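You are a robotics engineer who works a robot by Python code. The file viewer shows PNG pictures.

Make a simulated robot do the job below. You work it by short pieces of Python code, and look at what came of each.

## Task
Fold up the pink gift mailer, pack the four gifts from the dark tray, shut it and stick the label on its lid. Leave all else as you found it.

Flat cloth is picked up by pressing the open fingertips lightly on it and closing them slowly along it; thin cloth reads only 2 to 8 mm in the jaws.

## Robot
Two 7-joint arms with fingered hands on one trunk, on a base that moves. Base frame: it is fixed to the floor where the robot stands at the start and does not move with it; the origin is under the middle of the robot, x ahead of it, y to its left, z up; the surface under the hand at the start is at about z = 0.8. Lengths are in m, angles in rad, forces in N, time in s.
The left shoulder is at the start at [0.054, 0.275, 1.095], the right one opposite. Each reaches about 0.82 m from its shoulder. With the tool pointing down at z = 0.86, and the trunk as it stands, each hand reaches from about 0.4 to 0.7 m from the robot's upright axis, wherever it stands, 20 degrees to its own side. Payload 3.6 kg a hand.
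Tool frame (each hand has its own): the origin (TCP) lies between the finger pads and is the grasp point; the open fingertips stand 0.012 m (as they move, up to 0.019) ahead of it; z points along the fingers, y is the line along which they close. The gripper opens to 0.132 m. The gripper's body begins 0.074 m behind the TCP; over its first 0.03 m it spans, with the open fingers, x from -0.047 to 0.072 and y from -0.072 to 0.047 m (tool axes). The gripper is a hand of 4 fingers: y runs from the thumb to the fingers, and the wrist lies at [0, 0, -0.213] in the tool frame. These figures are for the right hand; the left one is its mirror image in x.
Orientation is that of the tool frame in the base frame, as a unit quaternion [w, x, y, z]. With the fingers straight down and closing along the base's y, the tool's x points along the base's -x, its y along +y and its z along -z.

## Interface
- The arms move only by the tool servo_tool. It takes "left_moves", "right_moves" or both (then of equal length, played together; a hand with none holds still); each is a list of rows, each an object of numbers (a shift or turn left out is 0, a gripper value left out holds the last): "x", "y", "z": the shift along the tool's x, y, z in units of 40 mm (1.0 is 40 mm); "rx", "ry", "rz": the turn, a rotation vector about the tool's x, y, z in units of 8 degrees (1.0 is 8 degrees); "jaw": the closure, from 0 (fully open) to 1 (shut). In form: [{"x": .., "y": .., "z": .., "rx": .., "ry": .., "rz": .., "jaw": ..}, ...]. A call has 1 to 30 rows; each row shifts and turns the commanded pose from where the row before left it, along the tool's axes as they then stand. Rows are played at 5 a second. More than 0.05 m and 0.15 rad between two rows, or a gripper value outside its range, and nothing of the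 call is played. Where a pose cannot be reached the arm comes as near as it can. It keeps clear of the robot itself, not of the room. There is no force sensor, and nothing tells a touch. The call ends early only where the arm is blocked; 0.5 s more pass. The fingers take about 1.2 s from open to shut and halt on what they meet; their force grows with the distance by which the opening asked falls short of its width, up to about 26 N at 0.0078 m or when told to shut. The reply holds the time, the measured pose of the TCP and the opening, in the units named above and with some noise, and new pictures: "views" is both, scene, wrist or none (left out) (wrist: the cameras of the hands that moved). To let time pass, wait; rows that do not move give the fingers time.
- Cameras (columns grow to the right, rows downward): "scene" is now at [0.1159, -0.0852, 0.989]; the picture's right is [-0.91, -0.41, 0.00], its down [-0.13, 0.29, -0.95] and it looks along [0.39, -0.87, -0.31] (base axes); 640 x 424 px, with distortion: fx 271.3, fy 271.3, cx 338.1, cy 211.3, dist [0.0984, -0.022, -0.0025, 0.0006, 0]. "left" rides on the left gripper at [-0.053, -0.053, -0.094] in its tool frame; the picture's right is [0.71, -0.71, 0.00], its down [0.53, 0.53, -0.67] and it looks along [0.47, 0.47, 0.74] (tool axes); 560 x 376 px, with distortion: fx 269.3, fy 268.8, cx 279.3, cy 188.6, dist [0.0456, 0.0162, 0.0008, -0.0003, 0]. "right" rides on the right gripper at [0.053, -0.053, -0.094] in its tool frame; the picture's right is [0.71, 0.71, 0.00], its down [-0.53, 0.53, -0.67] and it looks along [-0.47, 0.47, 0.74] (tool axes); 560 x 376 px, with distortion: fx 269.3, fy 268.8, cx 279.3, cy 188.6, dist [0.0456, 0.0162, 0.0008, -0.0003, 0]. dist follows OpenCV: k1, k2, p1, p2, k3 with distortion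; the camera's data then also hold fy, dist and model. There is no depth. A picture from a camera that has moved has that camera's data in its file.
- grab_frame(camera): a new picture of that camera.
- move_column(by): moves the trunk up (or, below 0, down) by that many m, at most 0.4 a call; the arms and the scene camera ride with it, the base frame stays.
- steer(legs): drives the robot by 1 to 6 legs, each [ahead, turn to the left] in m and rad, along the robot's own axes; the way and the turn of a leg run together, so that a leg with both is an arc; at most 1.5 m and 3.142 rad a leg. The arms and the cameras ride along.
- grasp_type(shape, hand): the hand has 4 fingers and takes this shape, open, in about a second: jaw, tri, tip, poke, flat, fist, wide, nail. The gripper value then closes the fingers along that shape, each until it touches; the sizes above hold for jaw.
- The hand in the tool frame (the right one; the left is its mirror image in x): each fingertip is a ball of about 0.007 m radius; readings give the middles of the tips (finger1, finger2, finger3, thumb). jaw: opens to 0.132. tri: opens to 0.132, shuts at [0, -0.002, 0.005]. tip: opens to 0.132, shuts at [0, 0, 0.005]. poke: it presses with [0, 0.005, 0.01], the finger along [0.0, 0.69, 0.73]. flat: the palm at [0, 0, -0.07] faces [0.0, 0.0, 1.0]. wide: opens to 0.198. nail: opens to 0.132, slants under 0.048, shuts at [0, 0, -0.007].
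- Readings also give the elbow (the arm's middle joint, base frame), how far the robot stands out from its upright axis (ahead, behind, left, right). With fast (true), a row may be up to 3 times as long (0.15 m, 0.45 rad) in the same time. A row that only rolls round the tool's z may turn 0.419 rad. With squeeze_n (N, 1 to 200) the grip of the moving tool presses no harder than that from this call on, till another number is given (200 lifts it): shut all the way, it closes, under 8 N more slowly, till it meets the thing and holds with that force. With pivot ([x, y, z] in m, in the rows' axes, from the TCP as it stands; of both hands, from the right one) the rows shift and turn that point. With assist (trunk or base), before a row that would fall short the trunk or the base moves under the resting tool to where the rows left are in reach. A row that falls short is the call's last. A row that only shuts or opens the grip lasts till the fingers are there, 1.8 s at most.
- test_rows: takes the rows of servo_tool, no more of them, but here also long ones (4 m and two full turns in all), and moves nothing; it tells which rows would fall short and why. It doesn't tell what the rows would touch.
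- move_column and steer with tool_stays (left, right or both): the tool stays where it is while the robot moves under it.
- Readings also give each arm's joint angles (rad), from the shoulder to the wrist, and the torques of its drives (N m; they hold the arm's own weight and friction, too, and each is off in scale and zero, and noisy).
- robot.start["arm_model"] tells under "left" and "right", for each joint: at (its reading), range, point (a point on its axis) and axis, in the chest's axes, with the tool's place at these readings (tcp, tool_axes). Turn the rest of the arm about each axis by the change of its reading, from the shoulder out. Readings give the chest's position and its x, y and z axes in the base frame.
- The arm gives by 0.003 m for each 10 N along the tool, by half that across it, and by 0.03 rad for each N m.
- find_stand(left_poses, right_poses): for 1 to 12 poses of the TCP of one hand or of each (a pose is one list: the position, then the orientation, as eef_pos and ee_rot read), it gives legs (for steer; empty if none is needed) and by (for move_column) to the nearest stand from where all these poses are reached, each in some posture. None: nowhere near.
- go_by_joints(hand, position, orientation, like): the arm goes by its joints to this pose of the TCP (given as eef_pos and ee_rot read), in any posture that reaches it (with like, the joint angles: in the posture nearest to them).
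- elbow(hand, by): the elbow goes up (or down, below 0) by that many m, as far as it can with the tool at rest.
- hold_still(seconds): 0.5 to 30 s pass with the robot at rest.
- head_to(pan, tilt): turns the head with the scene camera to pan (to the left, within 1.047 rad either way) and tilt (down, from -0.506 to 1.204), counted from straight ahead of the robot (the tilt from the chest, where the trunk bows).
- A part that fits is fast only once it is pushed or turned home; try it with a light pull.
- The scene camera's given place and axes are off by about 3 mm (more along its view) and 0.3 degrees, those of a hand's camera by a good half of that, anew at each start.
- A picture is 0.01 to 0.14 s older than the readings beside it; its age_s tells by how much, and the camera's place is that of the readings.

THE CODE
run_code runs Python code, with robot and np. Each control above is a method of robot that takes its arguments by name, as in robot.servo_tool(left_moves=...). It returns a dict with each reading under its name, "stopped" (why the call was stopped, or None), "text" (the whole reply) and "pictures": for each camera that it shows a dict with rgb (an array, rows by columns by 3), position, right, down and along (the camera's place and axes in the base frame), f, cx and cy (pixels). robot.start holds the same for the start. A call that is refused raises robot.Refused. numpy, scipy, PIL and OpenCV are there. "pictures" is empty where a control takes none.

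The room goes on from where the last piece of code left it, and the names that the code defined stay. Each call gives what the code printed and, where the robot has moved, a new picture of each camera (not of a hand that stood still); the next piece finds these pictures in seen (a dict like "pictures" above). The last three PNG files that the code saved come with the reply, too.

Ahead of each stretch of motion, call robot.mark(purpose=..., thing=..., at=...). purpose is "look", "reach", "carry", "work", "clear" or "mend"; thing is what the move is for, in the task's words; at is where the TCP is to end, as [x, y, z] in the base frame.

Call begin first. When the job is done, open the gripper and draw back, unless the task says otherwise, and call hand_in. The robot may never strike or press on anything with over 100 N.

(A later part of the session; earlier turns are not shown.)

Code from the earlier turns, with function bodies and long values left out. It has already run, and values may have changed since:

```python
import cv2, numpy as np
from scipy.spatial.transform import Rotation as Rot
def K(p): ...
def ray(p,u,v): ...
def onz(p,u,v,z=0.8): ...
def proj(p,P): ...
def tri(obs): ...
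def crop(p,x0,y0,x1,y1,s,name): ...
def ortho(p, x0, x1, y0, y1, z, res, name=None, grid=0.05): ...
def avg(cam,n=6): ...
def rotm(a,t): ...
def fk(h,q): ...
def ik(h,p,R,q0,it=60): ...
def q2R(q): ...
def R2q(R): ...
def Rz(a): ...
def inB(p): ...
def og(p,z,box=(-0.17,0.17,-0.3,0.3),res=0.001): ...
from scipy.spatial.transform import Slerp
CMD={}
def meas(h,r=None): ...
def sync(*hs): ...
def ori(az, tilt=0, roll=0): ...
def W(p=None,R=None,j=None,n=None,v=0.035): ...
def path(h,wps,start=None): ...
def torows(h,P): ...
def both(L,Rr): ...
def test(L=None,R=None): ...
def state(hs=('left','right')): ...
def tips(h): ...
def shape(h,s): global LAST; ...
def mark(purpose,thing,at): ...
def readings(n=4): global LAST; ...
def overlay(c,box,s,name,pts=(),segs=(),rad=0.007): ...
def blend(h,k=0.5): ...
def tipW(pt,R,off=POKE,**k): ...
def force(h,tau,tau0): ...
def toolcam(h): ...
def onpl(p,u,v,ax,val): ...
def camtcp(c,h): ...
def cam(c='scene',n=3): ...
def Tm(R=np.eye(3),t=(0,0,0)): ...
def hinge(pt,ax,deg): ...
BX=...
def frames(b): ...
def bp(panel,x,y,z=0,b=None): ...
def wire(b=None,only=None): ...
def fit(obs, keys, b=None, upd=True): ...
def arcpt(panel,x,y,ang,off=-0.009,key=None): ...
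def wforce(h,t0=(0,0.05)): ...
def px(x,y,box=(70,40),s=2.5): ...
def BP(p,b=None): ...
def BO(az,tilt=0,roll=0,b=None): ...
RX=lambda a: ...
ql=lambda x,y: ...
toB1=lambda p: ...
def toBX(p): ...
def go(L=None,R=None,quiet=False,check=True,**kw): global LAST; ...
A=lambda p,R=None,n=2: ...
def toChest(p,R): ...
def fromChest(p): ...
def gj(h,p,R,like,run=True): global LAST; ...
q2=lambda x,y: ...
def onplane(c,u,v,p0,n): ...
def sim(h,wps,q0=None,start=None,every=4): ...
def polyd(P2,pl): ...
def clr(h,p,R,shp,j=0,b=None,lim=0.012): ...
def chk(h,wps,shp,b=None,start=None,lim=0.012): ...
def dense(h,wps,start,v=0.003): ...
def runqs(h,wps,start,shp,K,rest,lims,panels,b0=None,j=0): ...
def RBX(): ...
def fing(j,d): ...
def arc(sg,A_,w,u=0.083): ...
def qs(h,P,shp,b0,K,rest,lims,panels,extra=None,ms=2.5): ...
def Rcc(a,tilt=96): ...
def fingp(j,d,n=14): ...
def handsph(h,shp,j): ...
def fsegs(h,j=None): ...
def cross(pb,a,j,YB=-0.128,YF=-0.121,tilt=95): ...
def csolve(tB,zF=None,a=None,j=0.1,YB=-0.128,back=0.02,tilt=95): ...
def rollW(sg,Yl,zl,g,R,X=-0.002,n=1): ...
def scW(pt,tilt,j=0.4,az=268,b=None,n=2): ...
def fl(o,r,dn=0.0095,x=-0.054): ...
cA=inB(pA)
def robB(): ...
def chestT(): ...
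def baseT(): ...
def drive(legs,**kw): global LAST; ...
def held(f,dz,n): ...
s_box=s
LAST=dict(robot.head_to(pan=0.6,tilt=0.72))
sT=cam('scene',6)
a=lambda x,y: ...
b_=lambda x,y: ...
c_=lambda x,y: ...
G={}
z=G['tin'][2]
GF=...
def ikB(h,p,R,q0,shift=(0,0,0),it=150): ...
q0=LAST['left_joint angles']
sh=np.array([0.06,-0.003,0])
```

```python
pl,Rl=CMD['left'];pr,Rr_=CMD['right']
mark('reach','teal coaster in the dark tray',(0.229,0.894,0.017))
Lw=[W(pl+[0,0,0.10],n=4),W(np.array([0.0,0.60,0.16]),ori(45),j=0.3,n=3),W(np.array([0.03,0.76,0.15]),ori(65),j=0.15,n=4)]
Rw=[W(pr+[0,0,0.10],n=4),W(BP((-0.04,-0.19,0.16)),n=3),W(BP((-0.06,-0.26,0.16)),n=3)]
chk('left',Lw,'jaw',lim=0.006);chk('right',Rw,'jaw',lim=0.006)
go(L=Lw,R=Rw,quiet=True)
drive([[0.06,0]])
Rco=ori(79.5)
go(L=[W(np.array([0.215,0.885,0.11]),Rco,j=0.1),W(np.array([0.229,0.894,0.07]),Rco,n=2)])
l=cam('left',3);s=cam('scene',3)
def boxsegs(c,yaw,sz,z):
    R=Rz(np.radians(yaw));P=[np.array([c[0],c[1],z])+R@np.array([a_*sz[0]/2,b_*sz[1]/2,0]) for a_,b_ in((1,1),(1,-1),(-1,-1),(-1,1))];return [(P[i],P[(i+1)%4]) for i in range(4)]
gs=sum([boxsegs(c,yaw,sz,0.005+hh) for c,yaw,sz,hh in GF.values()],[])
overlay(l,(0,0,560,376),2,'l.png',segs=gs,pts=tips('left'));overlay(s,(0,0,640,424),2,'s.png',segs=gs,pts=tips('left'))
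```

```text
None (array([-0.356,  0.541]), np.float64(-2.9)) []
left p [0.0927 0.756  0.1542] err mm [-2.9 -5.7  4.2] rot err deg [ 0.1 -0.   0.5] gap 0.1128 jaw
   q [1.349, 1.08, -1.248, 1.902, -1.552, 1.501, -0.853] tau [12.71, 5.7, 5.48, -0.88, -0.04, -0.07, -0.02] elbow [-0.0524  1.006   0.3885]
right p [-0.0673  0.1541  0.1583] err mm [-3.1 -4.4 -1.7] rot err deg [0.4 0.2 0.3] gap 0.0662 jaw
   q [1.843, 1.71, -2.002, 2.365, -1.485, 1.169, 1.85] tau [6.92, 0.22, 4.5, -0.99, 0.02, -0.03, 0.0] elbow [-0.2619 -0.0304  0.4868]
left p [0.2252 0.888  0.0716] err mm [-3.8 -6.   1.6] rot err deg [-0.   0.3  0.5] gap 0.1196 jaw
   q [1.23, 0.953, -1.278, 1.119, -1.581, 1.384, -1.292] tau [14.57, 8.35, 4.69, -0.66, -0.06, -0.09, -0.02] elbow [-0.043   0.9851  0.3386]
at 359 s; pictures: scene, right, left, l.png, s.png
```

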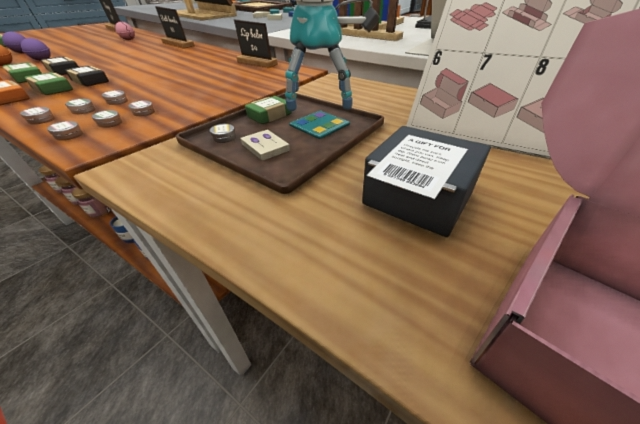

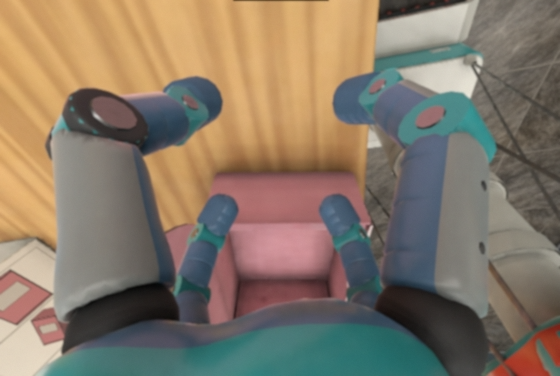

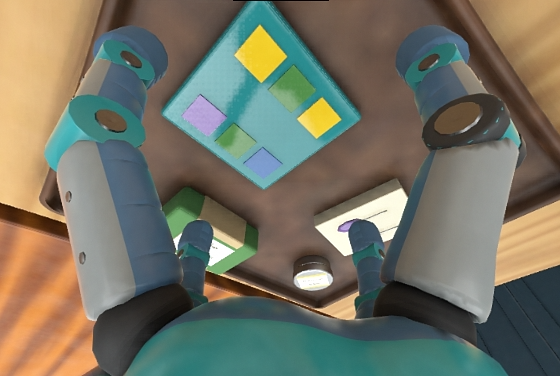

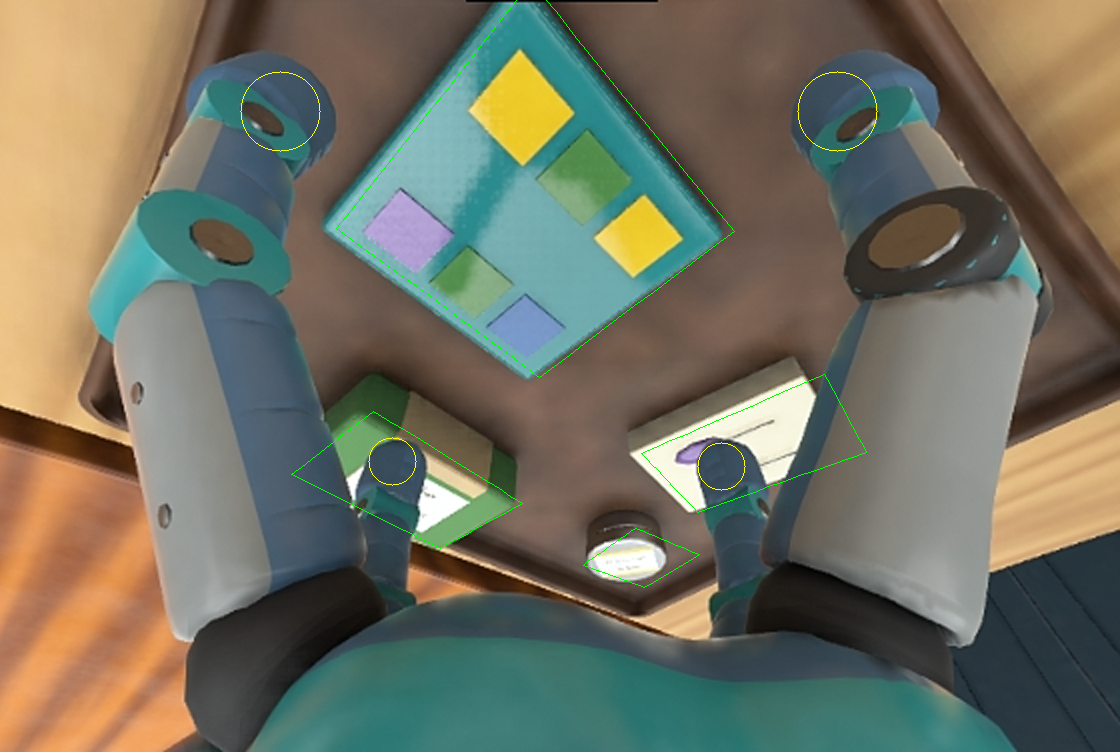

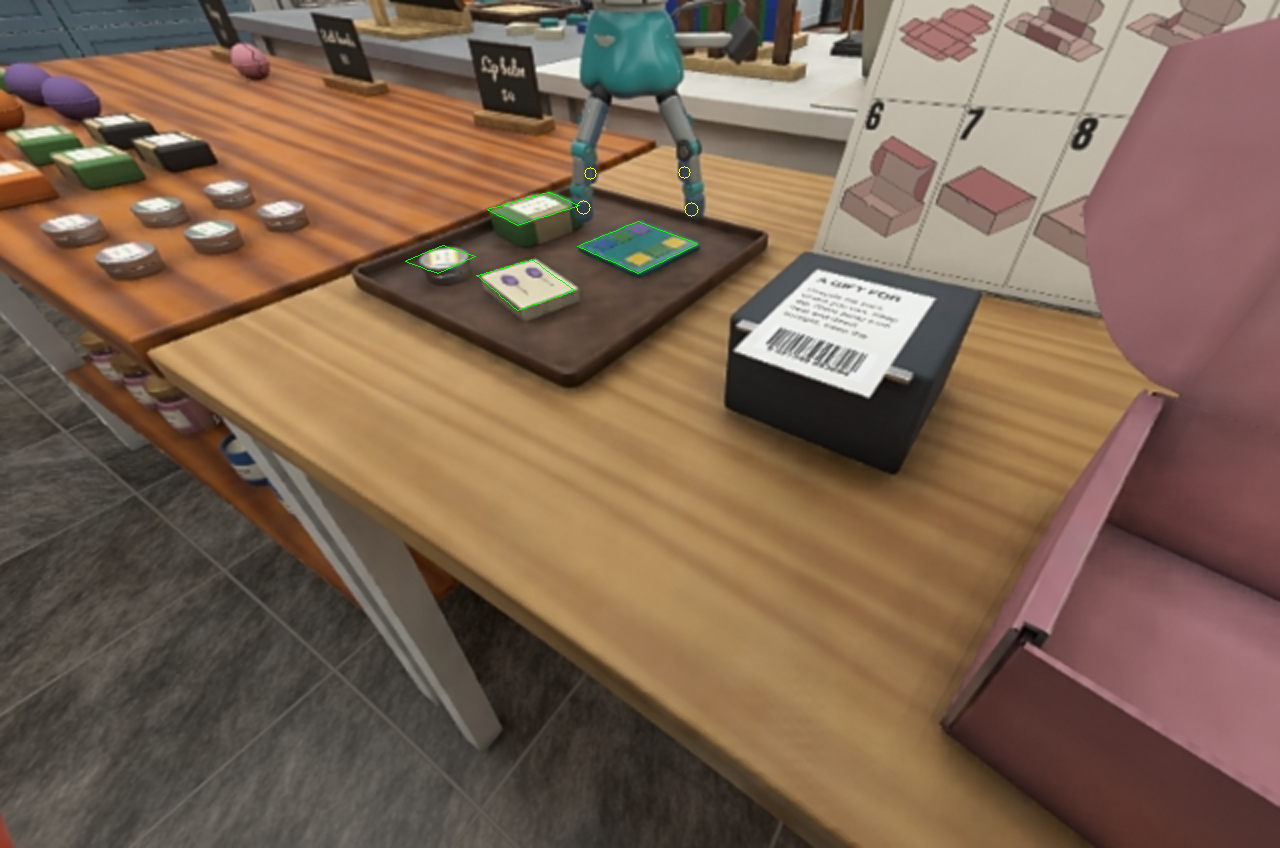

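```python
def resync(hs=('left','right'),n=5):
    global LAST
    P={h:[] for h in hs}
    for i in range(n):
        r=robot.grab_frame(camera='scene')
        if 'left_eef_pos' in r:
            L0=dict(LAST);L0.update({k:v for k,v in r.items() if k!='pictures'});LAST=L0
        for h in hs: P[h].append(meas(h))
    for h in hs:
        CMD[h]=(np.mean([x[0] for x in P[h]],0),Rot.from_matrix([x[1] for x in P[h]]).mean().as_matrix());print(h,CMD[h][0],np.std([x[0] for x in P[h]],0))
resync()
for nm,pts,z in [('coaster',[(325,229),(722,228),(528,379)],0.0105),('card',[(630,450),(808,374),(690,512)],0.017),('tin',[(626,559)],0.0215),('soap',[(515,497),(372,405)],0.028)]:
    print(nm,[np.round(onz(l,*q2(*p),z),4) for p in pts])
print(tri([(l,*q2(325,229)),(s,*q2(699,245))]),tri([(l,*q2(722,228)),(s,*q2(640,274))]),tri([(l,*q2(528,379)),(s,*q2(581,246))]),tri([(l,*q2(626,559)),(s,*q2(445,260))]),tri([(l,*q2(808,374)),(s,*q2(577,288))]))
```

```text
left [0.2252 0.888  0.0716] [0. 0. 0.]
right [-0.0671  0.1544  0.1573] [0. 0. 0.]
coaster [array([0.2819, 0.9311, 0.0105]), array([0.1826, 0.861 , 0.0105]), array([0.1975, 0.948 , 0.0105])]
card [array([0.1433, 0.9524, 0.017 ]), array([0.1178, 0.8823, 0.017 ]), array([0.0908, 0.9708, 0.017 ])]
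tin [array([0.0936, 1.0156, 0.0215])]
soap [array([0.1731, 0.9947, 0.028 ]), array([0.2443, 0.9764, 0.028 ])]
(array([0.2866, 0.8877, 0.0142]), [array([ 16.6, -67.5]), array([-12.8, -10.4])]) (array([0.1823, 0.8605, 0.009 ]), [array([ 0.4, -1.5]), array([-0.5, -0.2])]) (array([0.1988, 0.9451, 0.0109]), [array([ 0.5, -2.6]), array([-0.8, -0.7])]) (array([0.0926, 1.016 , 0.0189]), [array([ 0.3, -1.8]), array([-0.7, -0.9])]) (array([0.1182, 0.8818, 0.0169]), [array([ 0.2, -0.7]), array([-0.3, -0.2])])
at 359 s; pictures: none, as the robot has not moved
```

```python
Rco=ori(80.3);pc=np.array([0.2323,0.896,0.0])
go(L=[W(pc+[0,0,0.03],Rco,j=0.16,n=2),W(pc+[0,0,0.0155],n=3),W(n=1)])
l=cam('left',2);overlay(l,(0,0,560,376),2,'l.png',pts=tips('left'));print(np.round(tips('left'),4),wforce('left'))
```

```text
left p [0.2309 0.8975 0.0181] err mm [-1.4  1.5  2.6] rot err deg [ 0.1 -0.2 -0.3] gap 0.1102 jaw
   q [1.161, 0.873, -1.292, 0.981, -1.606, 1.29, -1.368] tau [14.1, 7.1, 3.99, -0.85, 0.19, 0.09, -0.06] elbow [-0.0398  0.97    0.3098]
[[0.2925 0.8862 0.0127]
 [0.241  0.9593 0.0133]
 [0.1705 0.9081 0.0122]
 [0.2203 0.8368 0.0131]] [0.5156 0.7951 0.0034]
at 361 s; pictures: scene, left, l.png
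```

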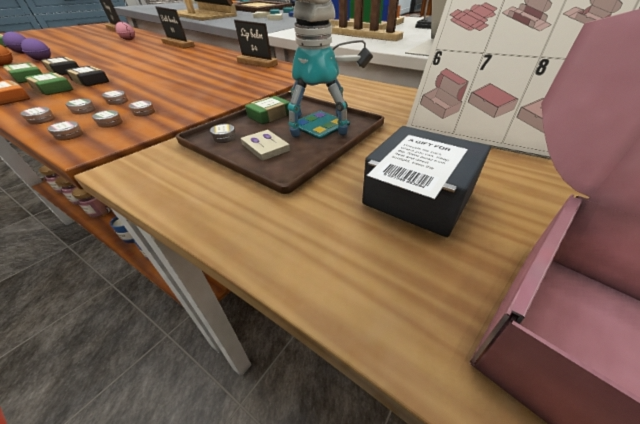

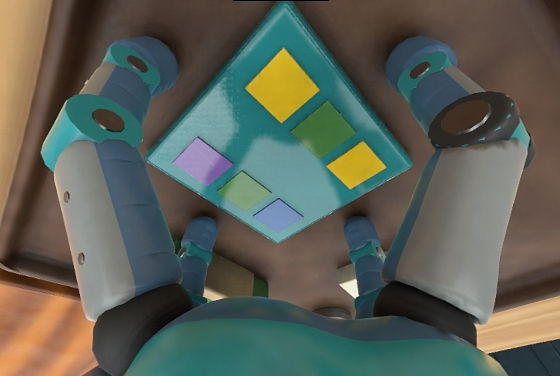

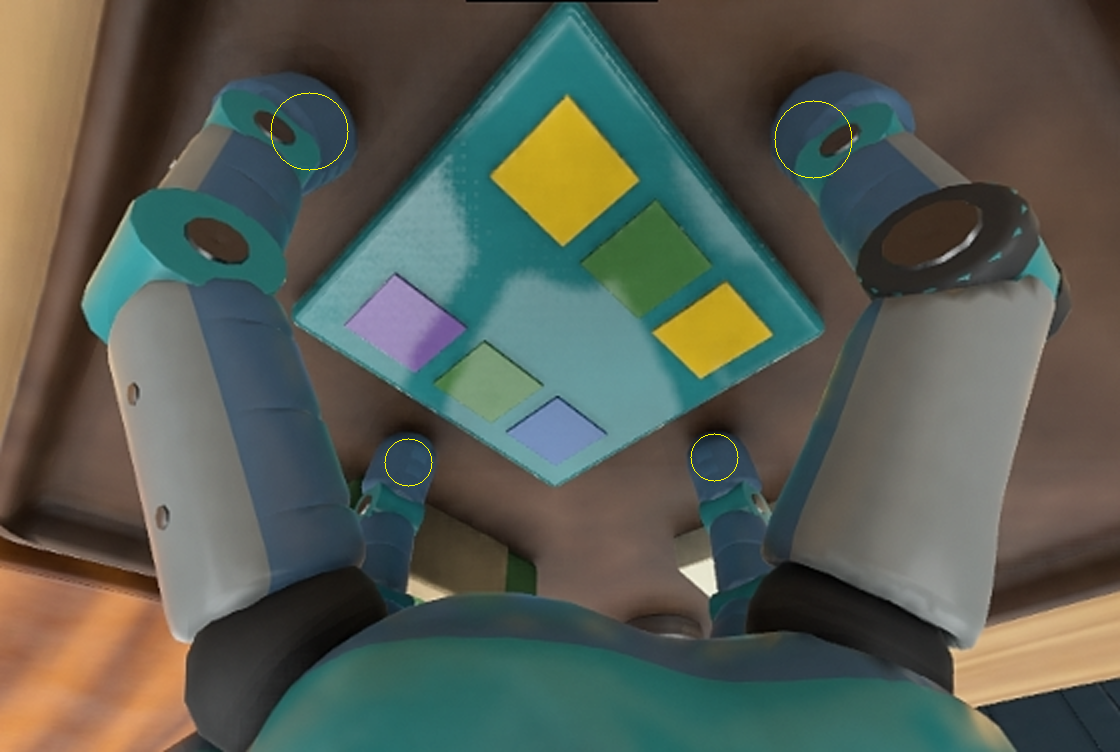

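```python
go(L=[W(j=0.55,n=3),W(n=3)],squeeze_n=10)
print(LAST['left_fingertips'])
mark('carry','teal coaster',BP((0,-0.045,0.016)))
go(L=[W(pc+[0,0,0.025],n=2),W(pc+[0,0,0.06],n=2)])
l=cam('left',2);s=cam('scene',2);crop(s,260,50,400,160,6,'s.png');print(LAST['left_fingertips'])
```

```text
left p [0.2309 0.8976 0.0181] err mm [-1.4  1.6  2.6] rot err deg [-0.1 -0.2 -0.2] gap 0.0863 jaw
   q [1.162, 0.874, -1.292, 0.981, -1.604, 1.292, -1.368] tau [14.05, 7.71, 4.18, -0.58, -0.03, -0.49, -0.02] elbow [-0.0393  0.9706  0.315 ]
[[-0.0478, -0.0005, 0.0044], [0.0002, 0.0474, 0.0044], [0.0508, 0.0006, 0.0057], [-0.0007, -0.0509, 0.0064]]
left p [0.2328 0.8973 0.0607] err mm [0.5 1.3 0.7] rot err deg [-0.1 -0.5 -0.2] gap 0.0863 jaw
   q [1.216, 0.935, -1.276, 1.058, -1.585, 1.36, -1.339] tau [15.87, 7.63, 5.01, -1.27, 0.04, 0.01, -0.07] elbow [-0.0399  0.98    0.3326]
[[-0.0481, -0.0003, 0.0063], [0.0002, 0.0474, 0.0044], [0.0508, 0.0006, 0.0057], [-0.0007, -0.0509, 0.0064]]
at 364 s; pictures: scene, left, s.png
```

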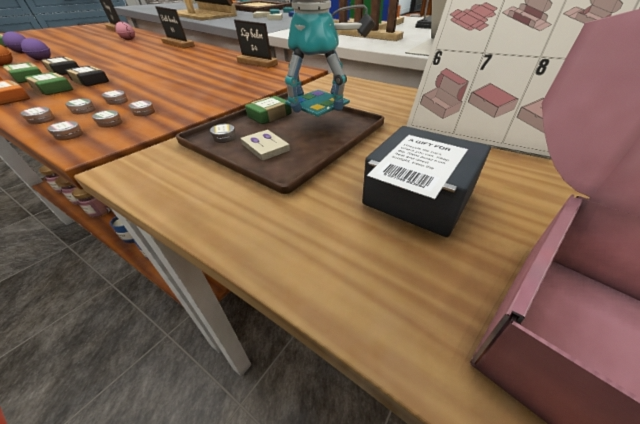

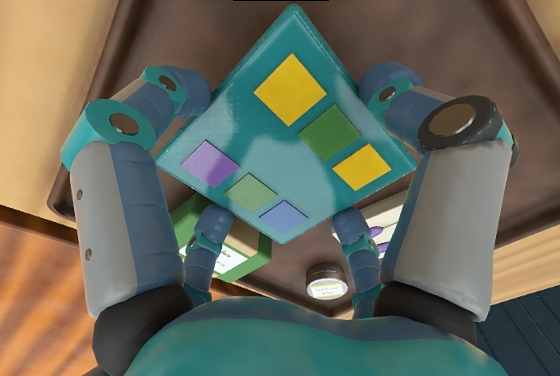

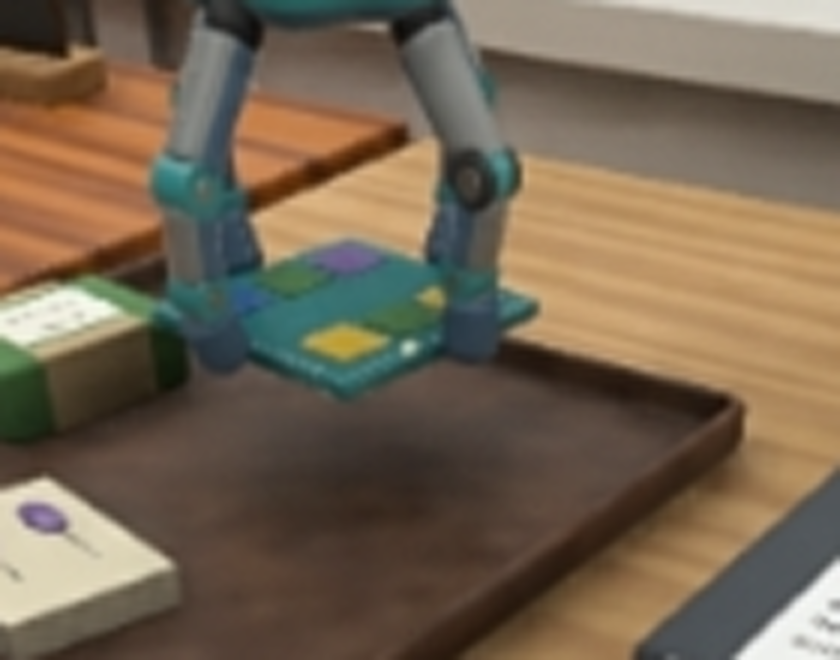

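```python
def toBox(Y,R=None,z=0.125,X=0.0):
    R=BO(0) if R is None else R
    return [W(np.array([0.16,0.85,0.135]),Slerp([0,1],Rot.from_matrix([CMD['left'][1],R]))(0.2).as_matrix(),v=0.03),
            W(np.array([0.0,0.68,0.14]),Slerp([0,1],Rot.from_matrix([CMD['left'][1],R]))(0.6).as_matrix(),v=0.04),
            W(BP((-0.01,Y+0.05,0.135)),R,v=0.04),W(BP((X,Y,z)),R,n=3)]
Lw=toBox(-0.042)
chk('left',Lw,'jaw',lim=0.015);test(L=Lw)
go(L=Lw)
l=cam('left',2);s=cam('scene',2)
overlay(l,(0,0,560,376),2,'l.png',segs=wire(BX,['base','F','B','iL','iR']));overlay(s,(0,0,640,424),2,'s.png',segs=wire(BX,['base','F','B','oL']))
```

```text
20 rows: left hand would fall short: row 20 (row 20: the arm would meet the robot's body; short by 0.016 m and 0.0 rad; the last pose is in reach with the trunk moved by -0.25 m; with assist the robot looks for a place from which the rows are in reach)
left fingertips at the last pose, as now bent (base frame): [[0.313, -0.418, 0.918], [0.376, -0.396, 0.92], [0.357, -0.329, 0.919], [0.288, -0.352, 0.918]]
20 rows left hand would fall short: row 20 (row 20: the arm would meet the robot's body; short by 0.016 m and 0.0 rad; the last pose is in reach with the trunk moved by -0.25 m; with assist the robot looks for a place from which the rows are in reach)
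left fingertips at the last pose, as now bent (base frame): [[0.313, -0.418, 0.918], [0.376, -0.396, 0.92], [0.357, -0.329, 0.919], [0.288, -0.352, 0.918]]
Traceback (most recent call last):
  File "code138", line 8, in <module>
    go(L=Lw)
    ~~^^^^^^
  File "code64", line 8, in go
    if not t.startswith('every row is in reach'): print(n,'rows',t);raise RuntimeError('not in reach')
                                                                    ^^^^^^^^^^^^^^^^^^^^^^^^^^^^^^^^^^
RuntimeError: not in reach
at 364 s; pictures: scene
```

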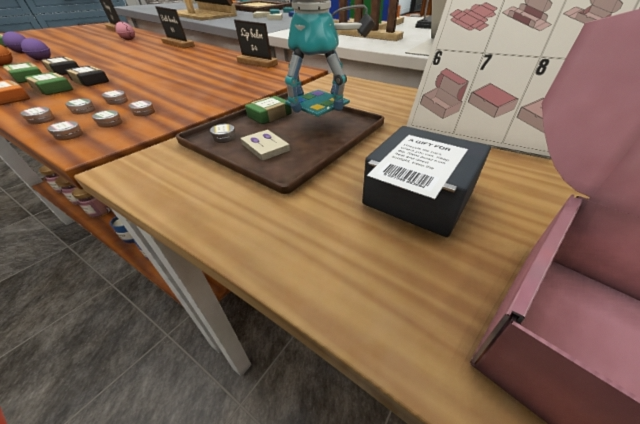

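```python
for Y in (-0.042,-0.03,-0.015,0.04):
    for z in (0.125,0.10):
        print(Y,z,end=' ');PP,n=both(toBox(Y,z=z)+[W(BP((0,Y,0.016)))],None)
        print(robot.test_rows(left_moves=torows('left',PP['left']))['text'].split('\n')[0][:230])
```

```text
-0.042 0.125 left hand would fall short: row 20, 22, 23, 24 (row 20: the arm would meet the robot's body; short by 0.016 m and 0.0 rad; the last pose is in reach with the trunk moved by -0.3 m; with assist the robot looks for a place from whic
-0.042 0.1 left hand would fall short: row 20, 22, 23 (row 20: the arm would meet the robot's body; short by 0.02 m and 0.0 rad; the last pose is in reach with the trunk moved by -0.3 m; with assist the robot looks for a place from which the
-0.03 0.125 left hand would fall short: row 20, 22, 23, 24 (row 20: the arm would meet the robot's body; short by 0.004 m and 0.0 rad; the last pose is in reach with the trunk moved by -0.3 m; with assist the robot looks for a place from whic
-0.03 0.1 left hand would fall short: row 20, 22, 23 (row 20: the arm would meet the robot's body; short by 0.005 m and 0.0 rad; the last pose is in reach with the trunk moved by -0.3 m; with assist the robot looks for a place from which th
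-0.015 0.125 every row is in reach
-0.015 0.1 every row is in reach
0.04 0.125 every row is in reach
0.04 0.1 every row is in reach
at 364 s; pictures: scene
```

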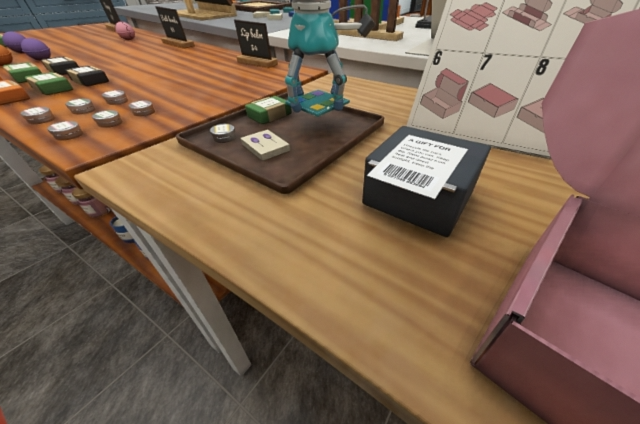

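```python
def drive(legs,**kw):
    global LAST
    r=robot.steer(legs=legs,**kw);LAST=dict(r);sync()
    print(r['stopped'],robB(),[l for l in r['text'].split('\n') if not l.startswith(('time','left_','right_','trunk t','robot x','stands','chest','head','left joints allow','right joints allow'))]);state()
go(L=[W(np.array([0.17,0.86,0.135]),ori(68),v=0.03),W(np.array([0.0,0.75,0.14]),ori(35),v=0.04)],quiet=True)
drive([[0,-0.2]])
Lw=[W(BP((-0.012,0.10,0.135)),BO(0),v=0.04),W(BP((0,-0.042,0.125)),BO(0),v=0.035)]
chk('left',Lw,'jaw',lim=0.015);test(L=Lw+[W(BP((0,-0.042,0.016)))])
go(L=Lw)
l=cam('left',2);s=cam('scene',2)
overlay(l,(0,0,560,376),2,'l.png',segs=wire(BX,['base','F','B','iL','iR']));overlay(s,(0,0,640,424),2,'s.png',segs=wire(BX,['base','F','B','oL']))
```

```text
None (array([-0.355,  0.545]), np.float64(-14.3)) []
left p [0.0364 0.6865 0.1408] err mm [0. 0. 0.] rot err deg [0. 0. 0.] gap 0.0864 jaw
   q [1.281, 1.176, -1.241, 2.278, -1.616, 1.471, -1.107] tau [11.25, 5.28, 5.4, -1.04, 0.05, 0.03, -0.05] elbow [0.0191 0.9744 0.3842]
right p [-0.1466  0.1127  0.1584] err mm [0. 0. 0.] rot err deg [0. 0. 0.] gap 0.0662 jaw
   q [1.838, 1.707, -2.004, 2.365, -1.492, 1.164, 1.854] tau [6.95, -0.29, 4.49, -0.91, 0.08, 0.03, -0.04] elbow [-0.3735 -0.0302  0.4829]
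14 rows: every row is in reach
left fingertips at the last pose, as now bent (base frame): [[0.312, -0.418, 0.809], [0.375, -0.396, 0.809], [0.356, -0.33, 0.81], [0.287, -0.353, 0.809]]
left p [-0.0302  0.3578  0.1221] err mm [-0.7 -1.8 -2.9] rot err deg [ 0.2  0.  -0.1] gap 0.0864 jaw
   q [1.571, 0.087, -1.319, 1.401, -1.649, 1.522, -1.477] tau [13.36, 5.57, 5.5, -0.58, -0.02, -0.06, -0.02] elbow [0.0218 0.6409 0.3543]
at 371 s; pictures: scene, right, left, l.png, s.png
```

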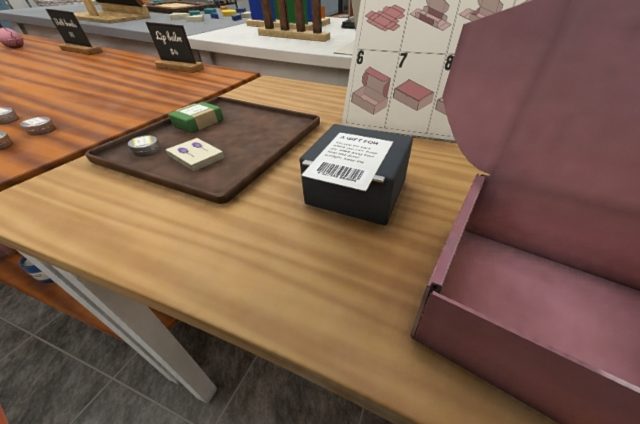

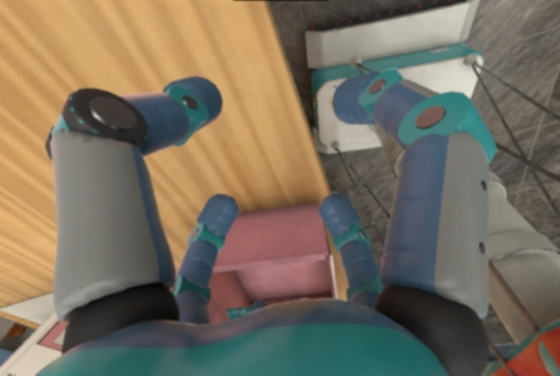

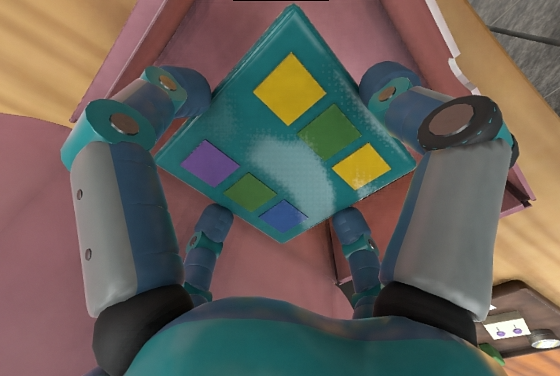

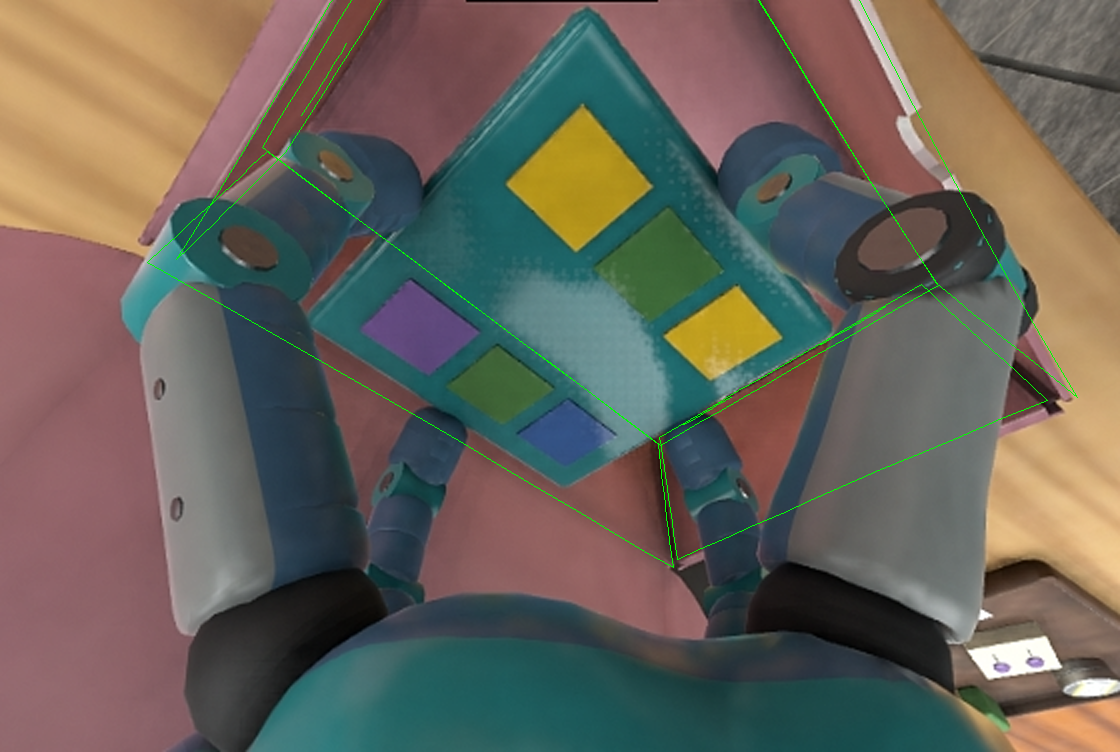

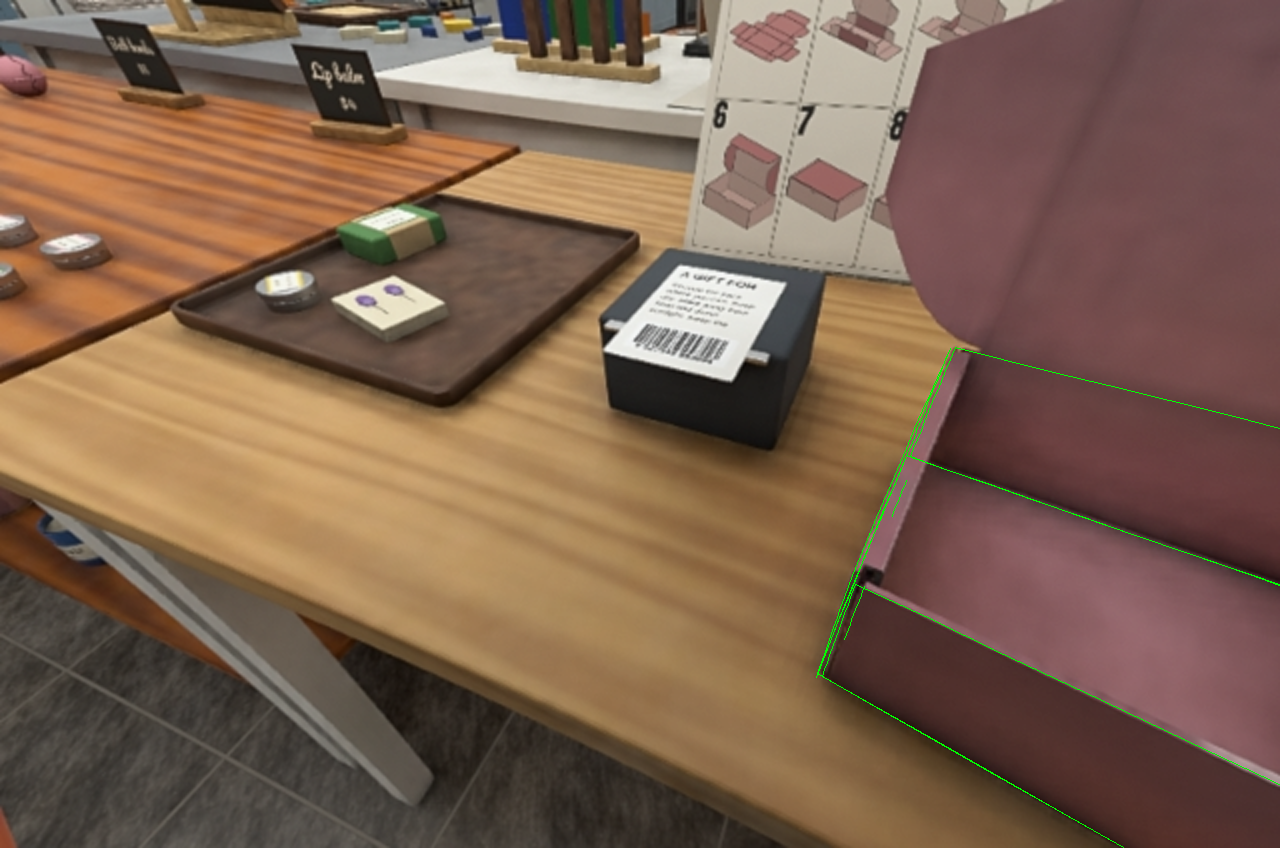

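```python
blend('left',0.6)
go(L=[W(BP((0.001,-0.042,0.03)),BO(0),n=5),W(BP((0.001,-0.042,0.0155)),n=3),W(n=1)])
l0=cam('left',2)
mark('clear','teal coaster',BP((0,-0.04,0.13)))
go(L=[W(j=0.21,n=3),W(n=1),W(BP((0.001,-0.042,0.125)),n=4)])
l=cam('left',2)
overlay(l,(0,0,560,376),2,'l.png',segs=wire(BX,['base','F','B','iL','iR']));crop(l0,0,0,560,376,2,'a.png')
```

```text
left p [-0.0291  0.3611  0.0158] err mm [-0.6  1.7  0.3] rot err deg [ 0.1 -0.1  0. ] gap 0.0864 jaw
   q [1.414, 0.017, -1.478, 1.29, -1.775, 1.358, -1.522] tau [13.59, 3.95, 5.52, 0.41, 0.1, 0.1, -0.08] elbow [0.0079 0.6401 0.2974]
left p [-0.0294  0.3606  0.1276] err mm [-0.9  1.2  2.6] rot err deg [ 0.1 -0.1  0. ] gap 0.1032 jaw
   q [1.587, 0.103, -1.326, 1.415, -1.63, 1.511, -1.471] tau [12.84, 5.05, 5.4, -0.89, 0.03, -0.09, -0.09] elbow [0.0221 0.6462 0.3604]
at 376 s; pictures: scene, left, l.png, a.png
```

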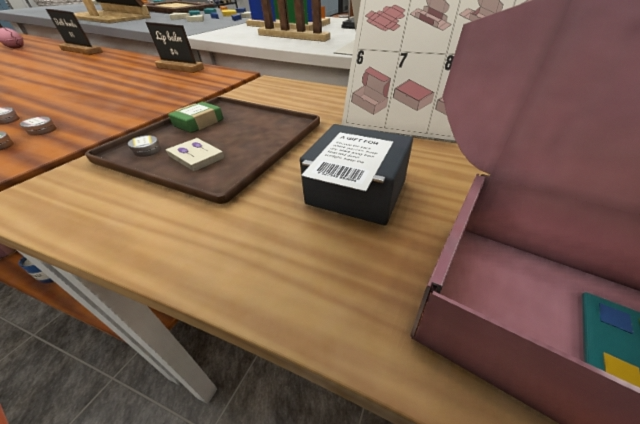

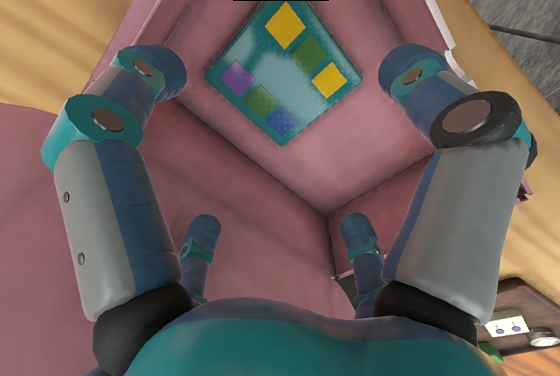

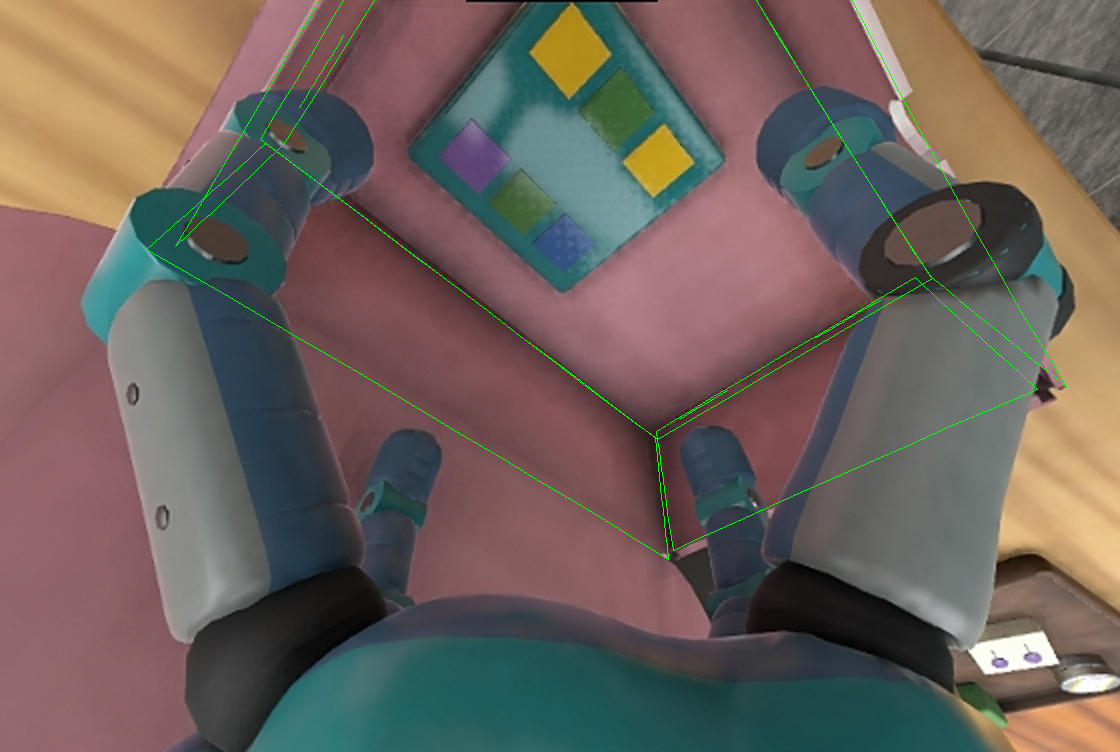

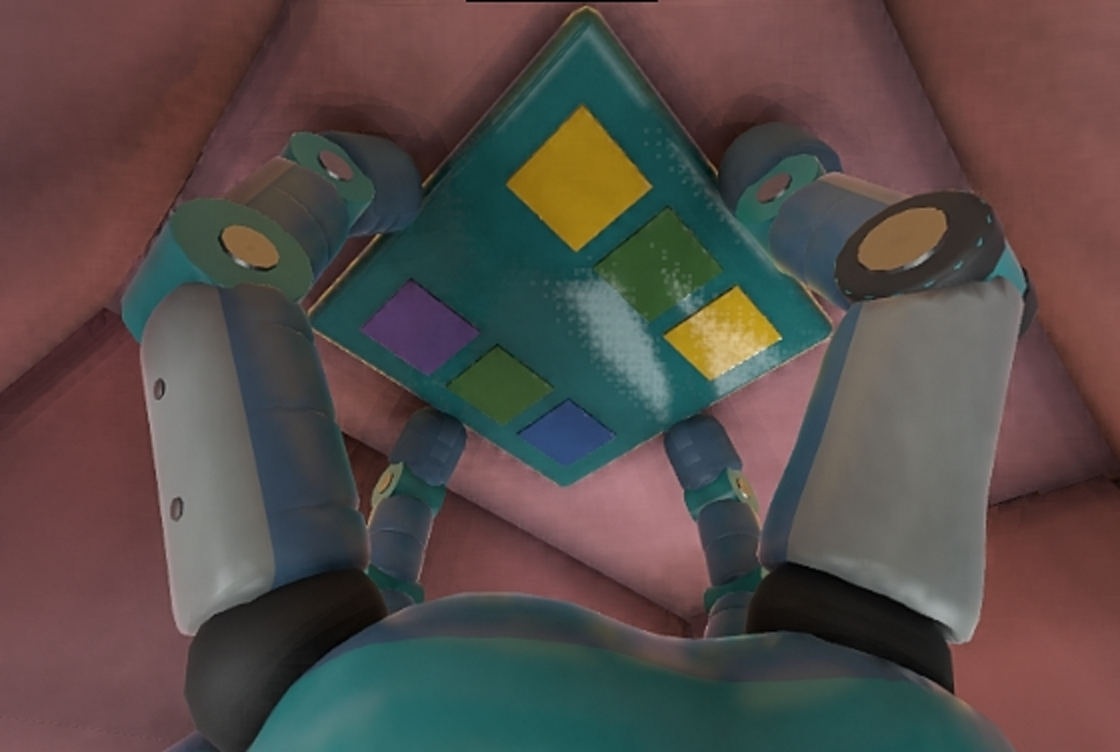

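```python
def toTray(p,R,j=None):
    S=Slerp([0,1],Rot.from_matrix([CMD['left'][1],R]))
    return [W(BP((-0.012,0.10,0.135)),S(0.08).as_matrix(),v=0.04),W(np.array([0.01,0.68,0.14]),S(0.45).as_matrix(),v=0.045,j=j),W(np.array(p)+[-0.02,-0.04,0.03],R,v=0.045),W(np.array(p),R,n=2)]
Rso=ori(76.6);ps=np.array([0.2145,1.012,0.0])
mark('reach','green soap bar in the dark tray',ps+[0,0,0.022])
Lw=toTray(ps+[0,0,0.085],Rso,j=0)
chk('left',Lw,'jaw',lim=0.015)
go(L=Lw)
shape('left','tri')
go(L=[W(ps+[0,0,0.062],j=0.17,n=2),W(n=1)]);print(LAST['left_fingertips'])
l=cam('left',3)
overlay(l,(0,0,560,376),2,'l.png',segs=boxsegs(ps,-13.4,(0.076,0.054),0.029)+boxsegs(ps,-13.4,(0.076,0.054),0.005),pts=tips('left'))
```

```text
left p [0.2141 1.0122 0.0853] err mm [-0.4  0.2  0.3] rot err deg [-0.1  0.1  0.1] gap 0.1312 jaw
   q [0.976, 1.496, -1.23, 1.316, -1.408, 1.269, -1.539] tau [9.17, 11.48, 5.13, -1.47, -0.03, -0.16, -0.01] elbow [-0.0606  1.0562  0.3854]
left tri None [[-0.073, 0.0004, 0.0046], [-0.0001, 0.0729, 0.0049], [0.0729, 0.0003, 0.0056], [0.0001, -0.073, 0.0047]]
left p [0.2142 1.0139 0.0644] err mm [-0.3  1.9  2.4] rot err deg [-0.   0.1  0.1] gap 0.1109 tri
   q [0.969, 1.464, -1.279, 1.286, -1.403, 1.211, -1.55] tau [9.98, 11.54, 4.95, -1.69, 0.03, -0.04, -0.03] elbow [-0.0582  1.0541  0.375 ]
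[[-0.0615, 0.0002, 0.0063], [0.0002, 0.0617, 0.0059], [0.0599, -0.0004, 0.0055], [-0.0005, -0.0616, 0.0052]]
at 382 s; pictures: scene, left, l.png
```

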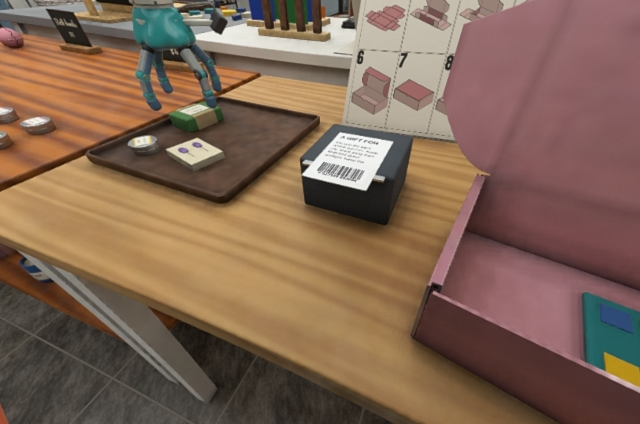

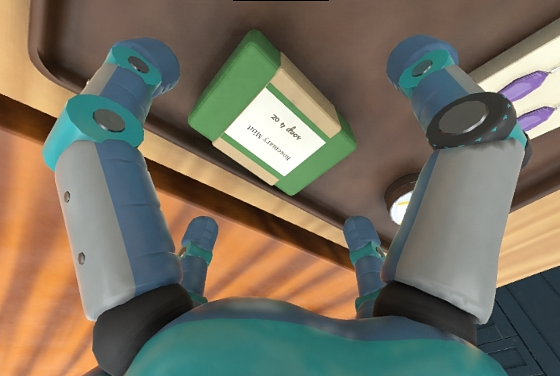

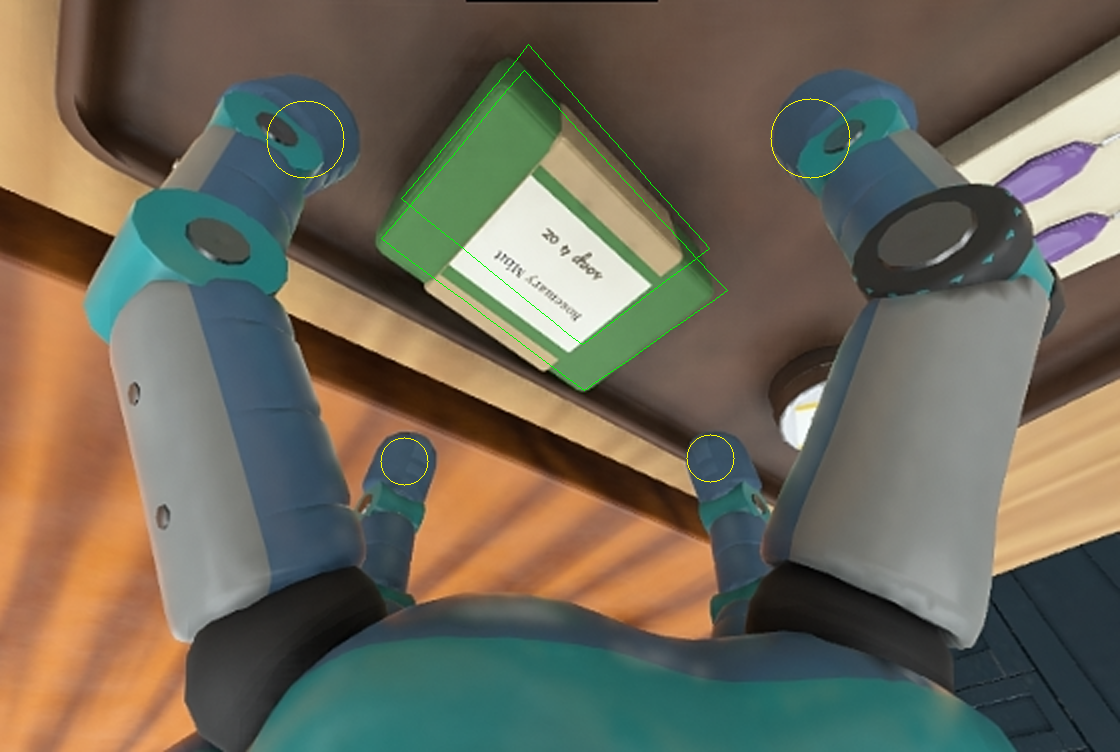

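```python
crop(l,130,90,370,250,5,'a.png')
s=cam('scene',6);crop(s,150,85,260,145,9,'b.png')
c_so=np.array([0.2145,1.012,0]);Rs=Rz(np.radians(-13.4))
for z in (0.016,):
    print([np.round(Rs.T@(onz(l,*q2(*p),z)-c_so),4) for p in [(330,283),(520,385),(660,452)]])
print('soap top corners',[np.round(Rs.T@(onz(l,*q2(*p),0.026)-c_so),4) for p in [(376,241),(585,392),(716,290),(509,62)]])
```

```text
[array([0.0393, 0.0585, 0.016 ]), array([-0.029 ,  0.0493,  0.016 ]), array([-0.0932,  0.0368,  0.016 ])]
soap top corners [array([0.0384, 0.0305, 0.026 ]), array([-0.0406,  0.0291,  0.026 ]), array([-0.0377, -0.0243,  0.026 ]), array([ 0.0409, -0.0252,  0.026 ])]
at 382 s; pictures: a.png, b.png
```

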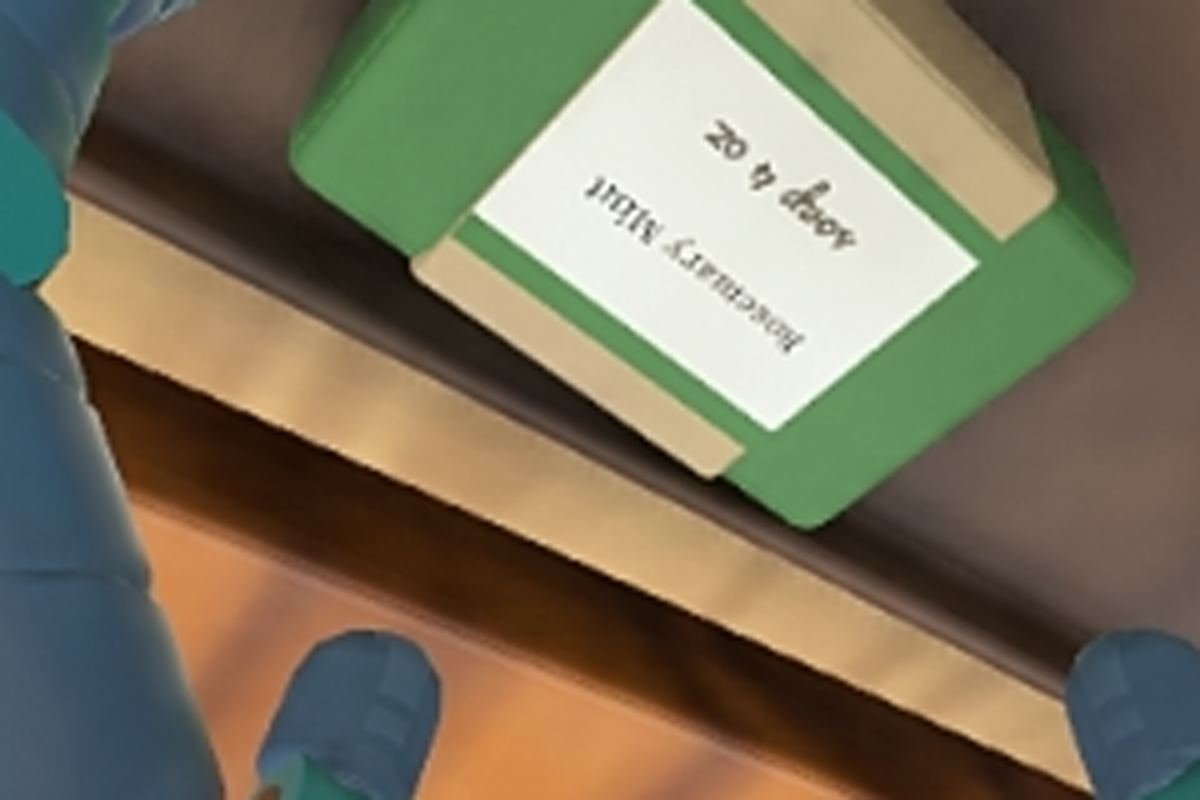

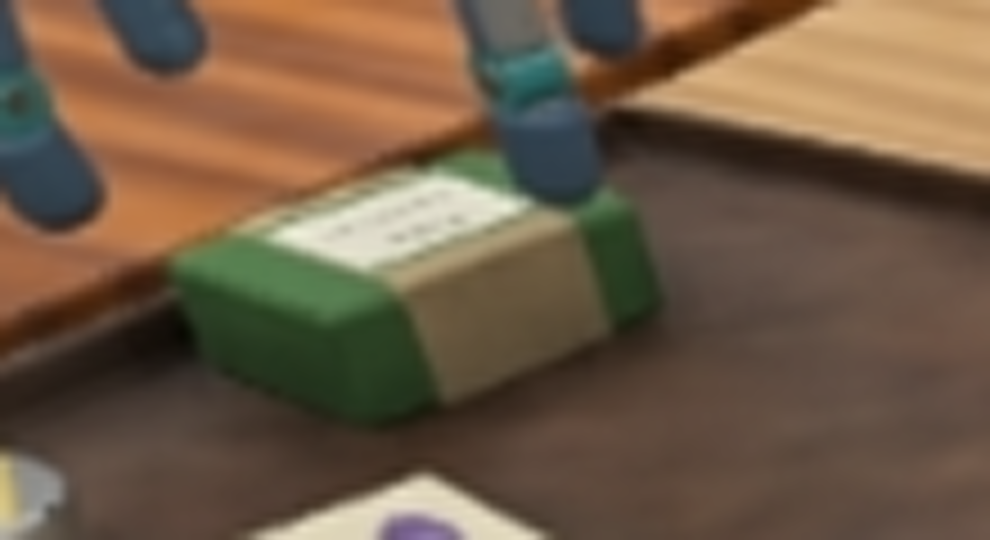

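```python
blend('left',0.5)
pg=c_so+Rs@np.array([0.0003,-0.0145,0])
go(L=[W(pg+[0,0,0.048],j=0.28,n=2),W(n=1),W(pg+[0,0,0.026],n=3),W(n=1)]);print(LAST['left_fingertips'])
l0=cam('left',2)
go(L=[W(pg+Rs@np.array([0,0.008,0])+[0,0,0.026],j=0.45,n=2),W(pg+Rs@np.array([0,0.015,0])+[0,0,0.026],j=0.75,n=2),W(n=3)],squeeze_n=10);print(LAST['left_fingertips'])
mark('carry','green soap bar',BP((0,-0.042,0.03)))
go(L=[W(CMD['left'][0]+[0,0,0.012],n=2),W(CMD['left'][0]+[0,0,0.05],n=2)]);print(LAST['left_fingertips'])
l=cam('left',2);s=cam('scene',2);crop(s,130,40,270,150,6,'s.png');crop(l0,0,0,560,376,2,'a.png')
```

```text
left p [0.211  0.9983 0.0261] err mm [-0.4  0.5  0.1] rot err deg [ 0.1  0.1 -0.1] gap 0.0947 tri
   q [0.923, 1.408, -1.297, 1.295, -1.442, 1.138, -1.499] tau [9.3, 11.49, 4.18, -1.8, -0.07, 0.04, -0.04] elbow [-0.0507  1.0475  0.3599]
[[-0.0534, 0.0003, 0.0058], [0.0001, 0.0528, 0.0055], [0.0535, -0.0001, 0.0062], [0.0008, -0.0556, 0.0063]]
left p [0.2136 1.0143 0.0252] err mm [-1.3  1.9 -0.8] rot err deg [-0.   0.1 -0.1] gap 0.0585 tri
   q [0.913, 1.403, -1.288, 1.232, -1.419, 1.143, -1.564] tau [9.99, 12.11, 5.05, -1.7, 0.1, 0.03, -0.01] elbow [-0.0478  1.048   0.3564]
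[[-0.0464, -0.0001, 0.0049], [0.0, 0.0361, 0.0055], [0.0423, -0.0004, 0.0049], [0.0003, -0.0283, 0.0041]]
left p [0.2133 1.0158 0.075 ] err mm [-1.7  3.4 -1. ] rot err deg [-0.   0.1 -0.1] gap 0.0586 tri
   q [0.97, 1.484, -1.257, 1.3, -1.405, 1.236, -1.55] tau [10.28, 10.76, 5.07, -2.15, 0.09, -0.02, -0.07] elbow [-0.059   1.0576  0.38  ]
[[-0.0464, -0.0001, 0.0049], [0.0, 0.0361, 0.0055], [0.0423, -0.0004, 0.0049], [0.0003, -0.0283, 0.0041]]
at 387 s; pictures: scene, left, s.png, a.png
```

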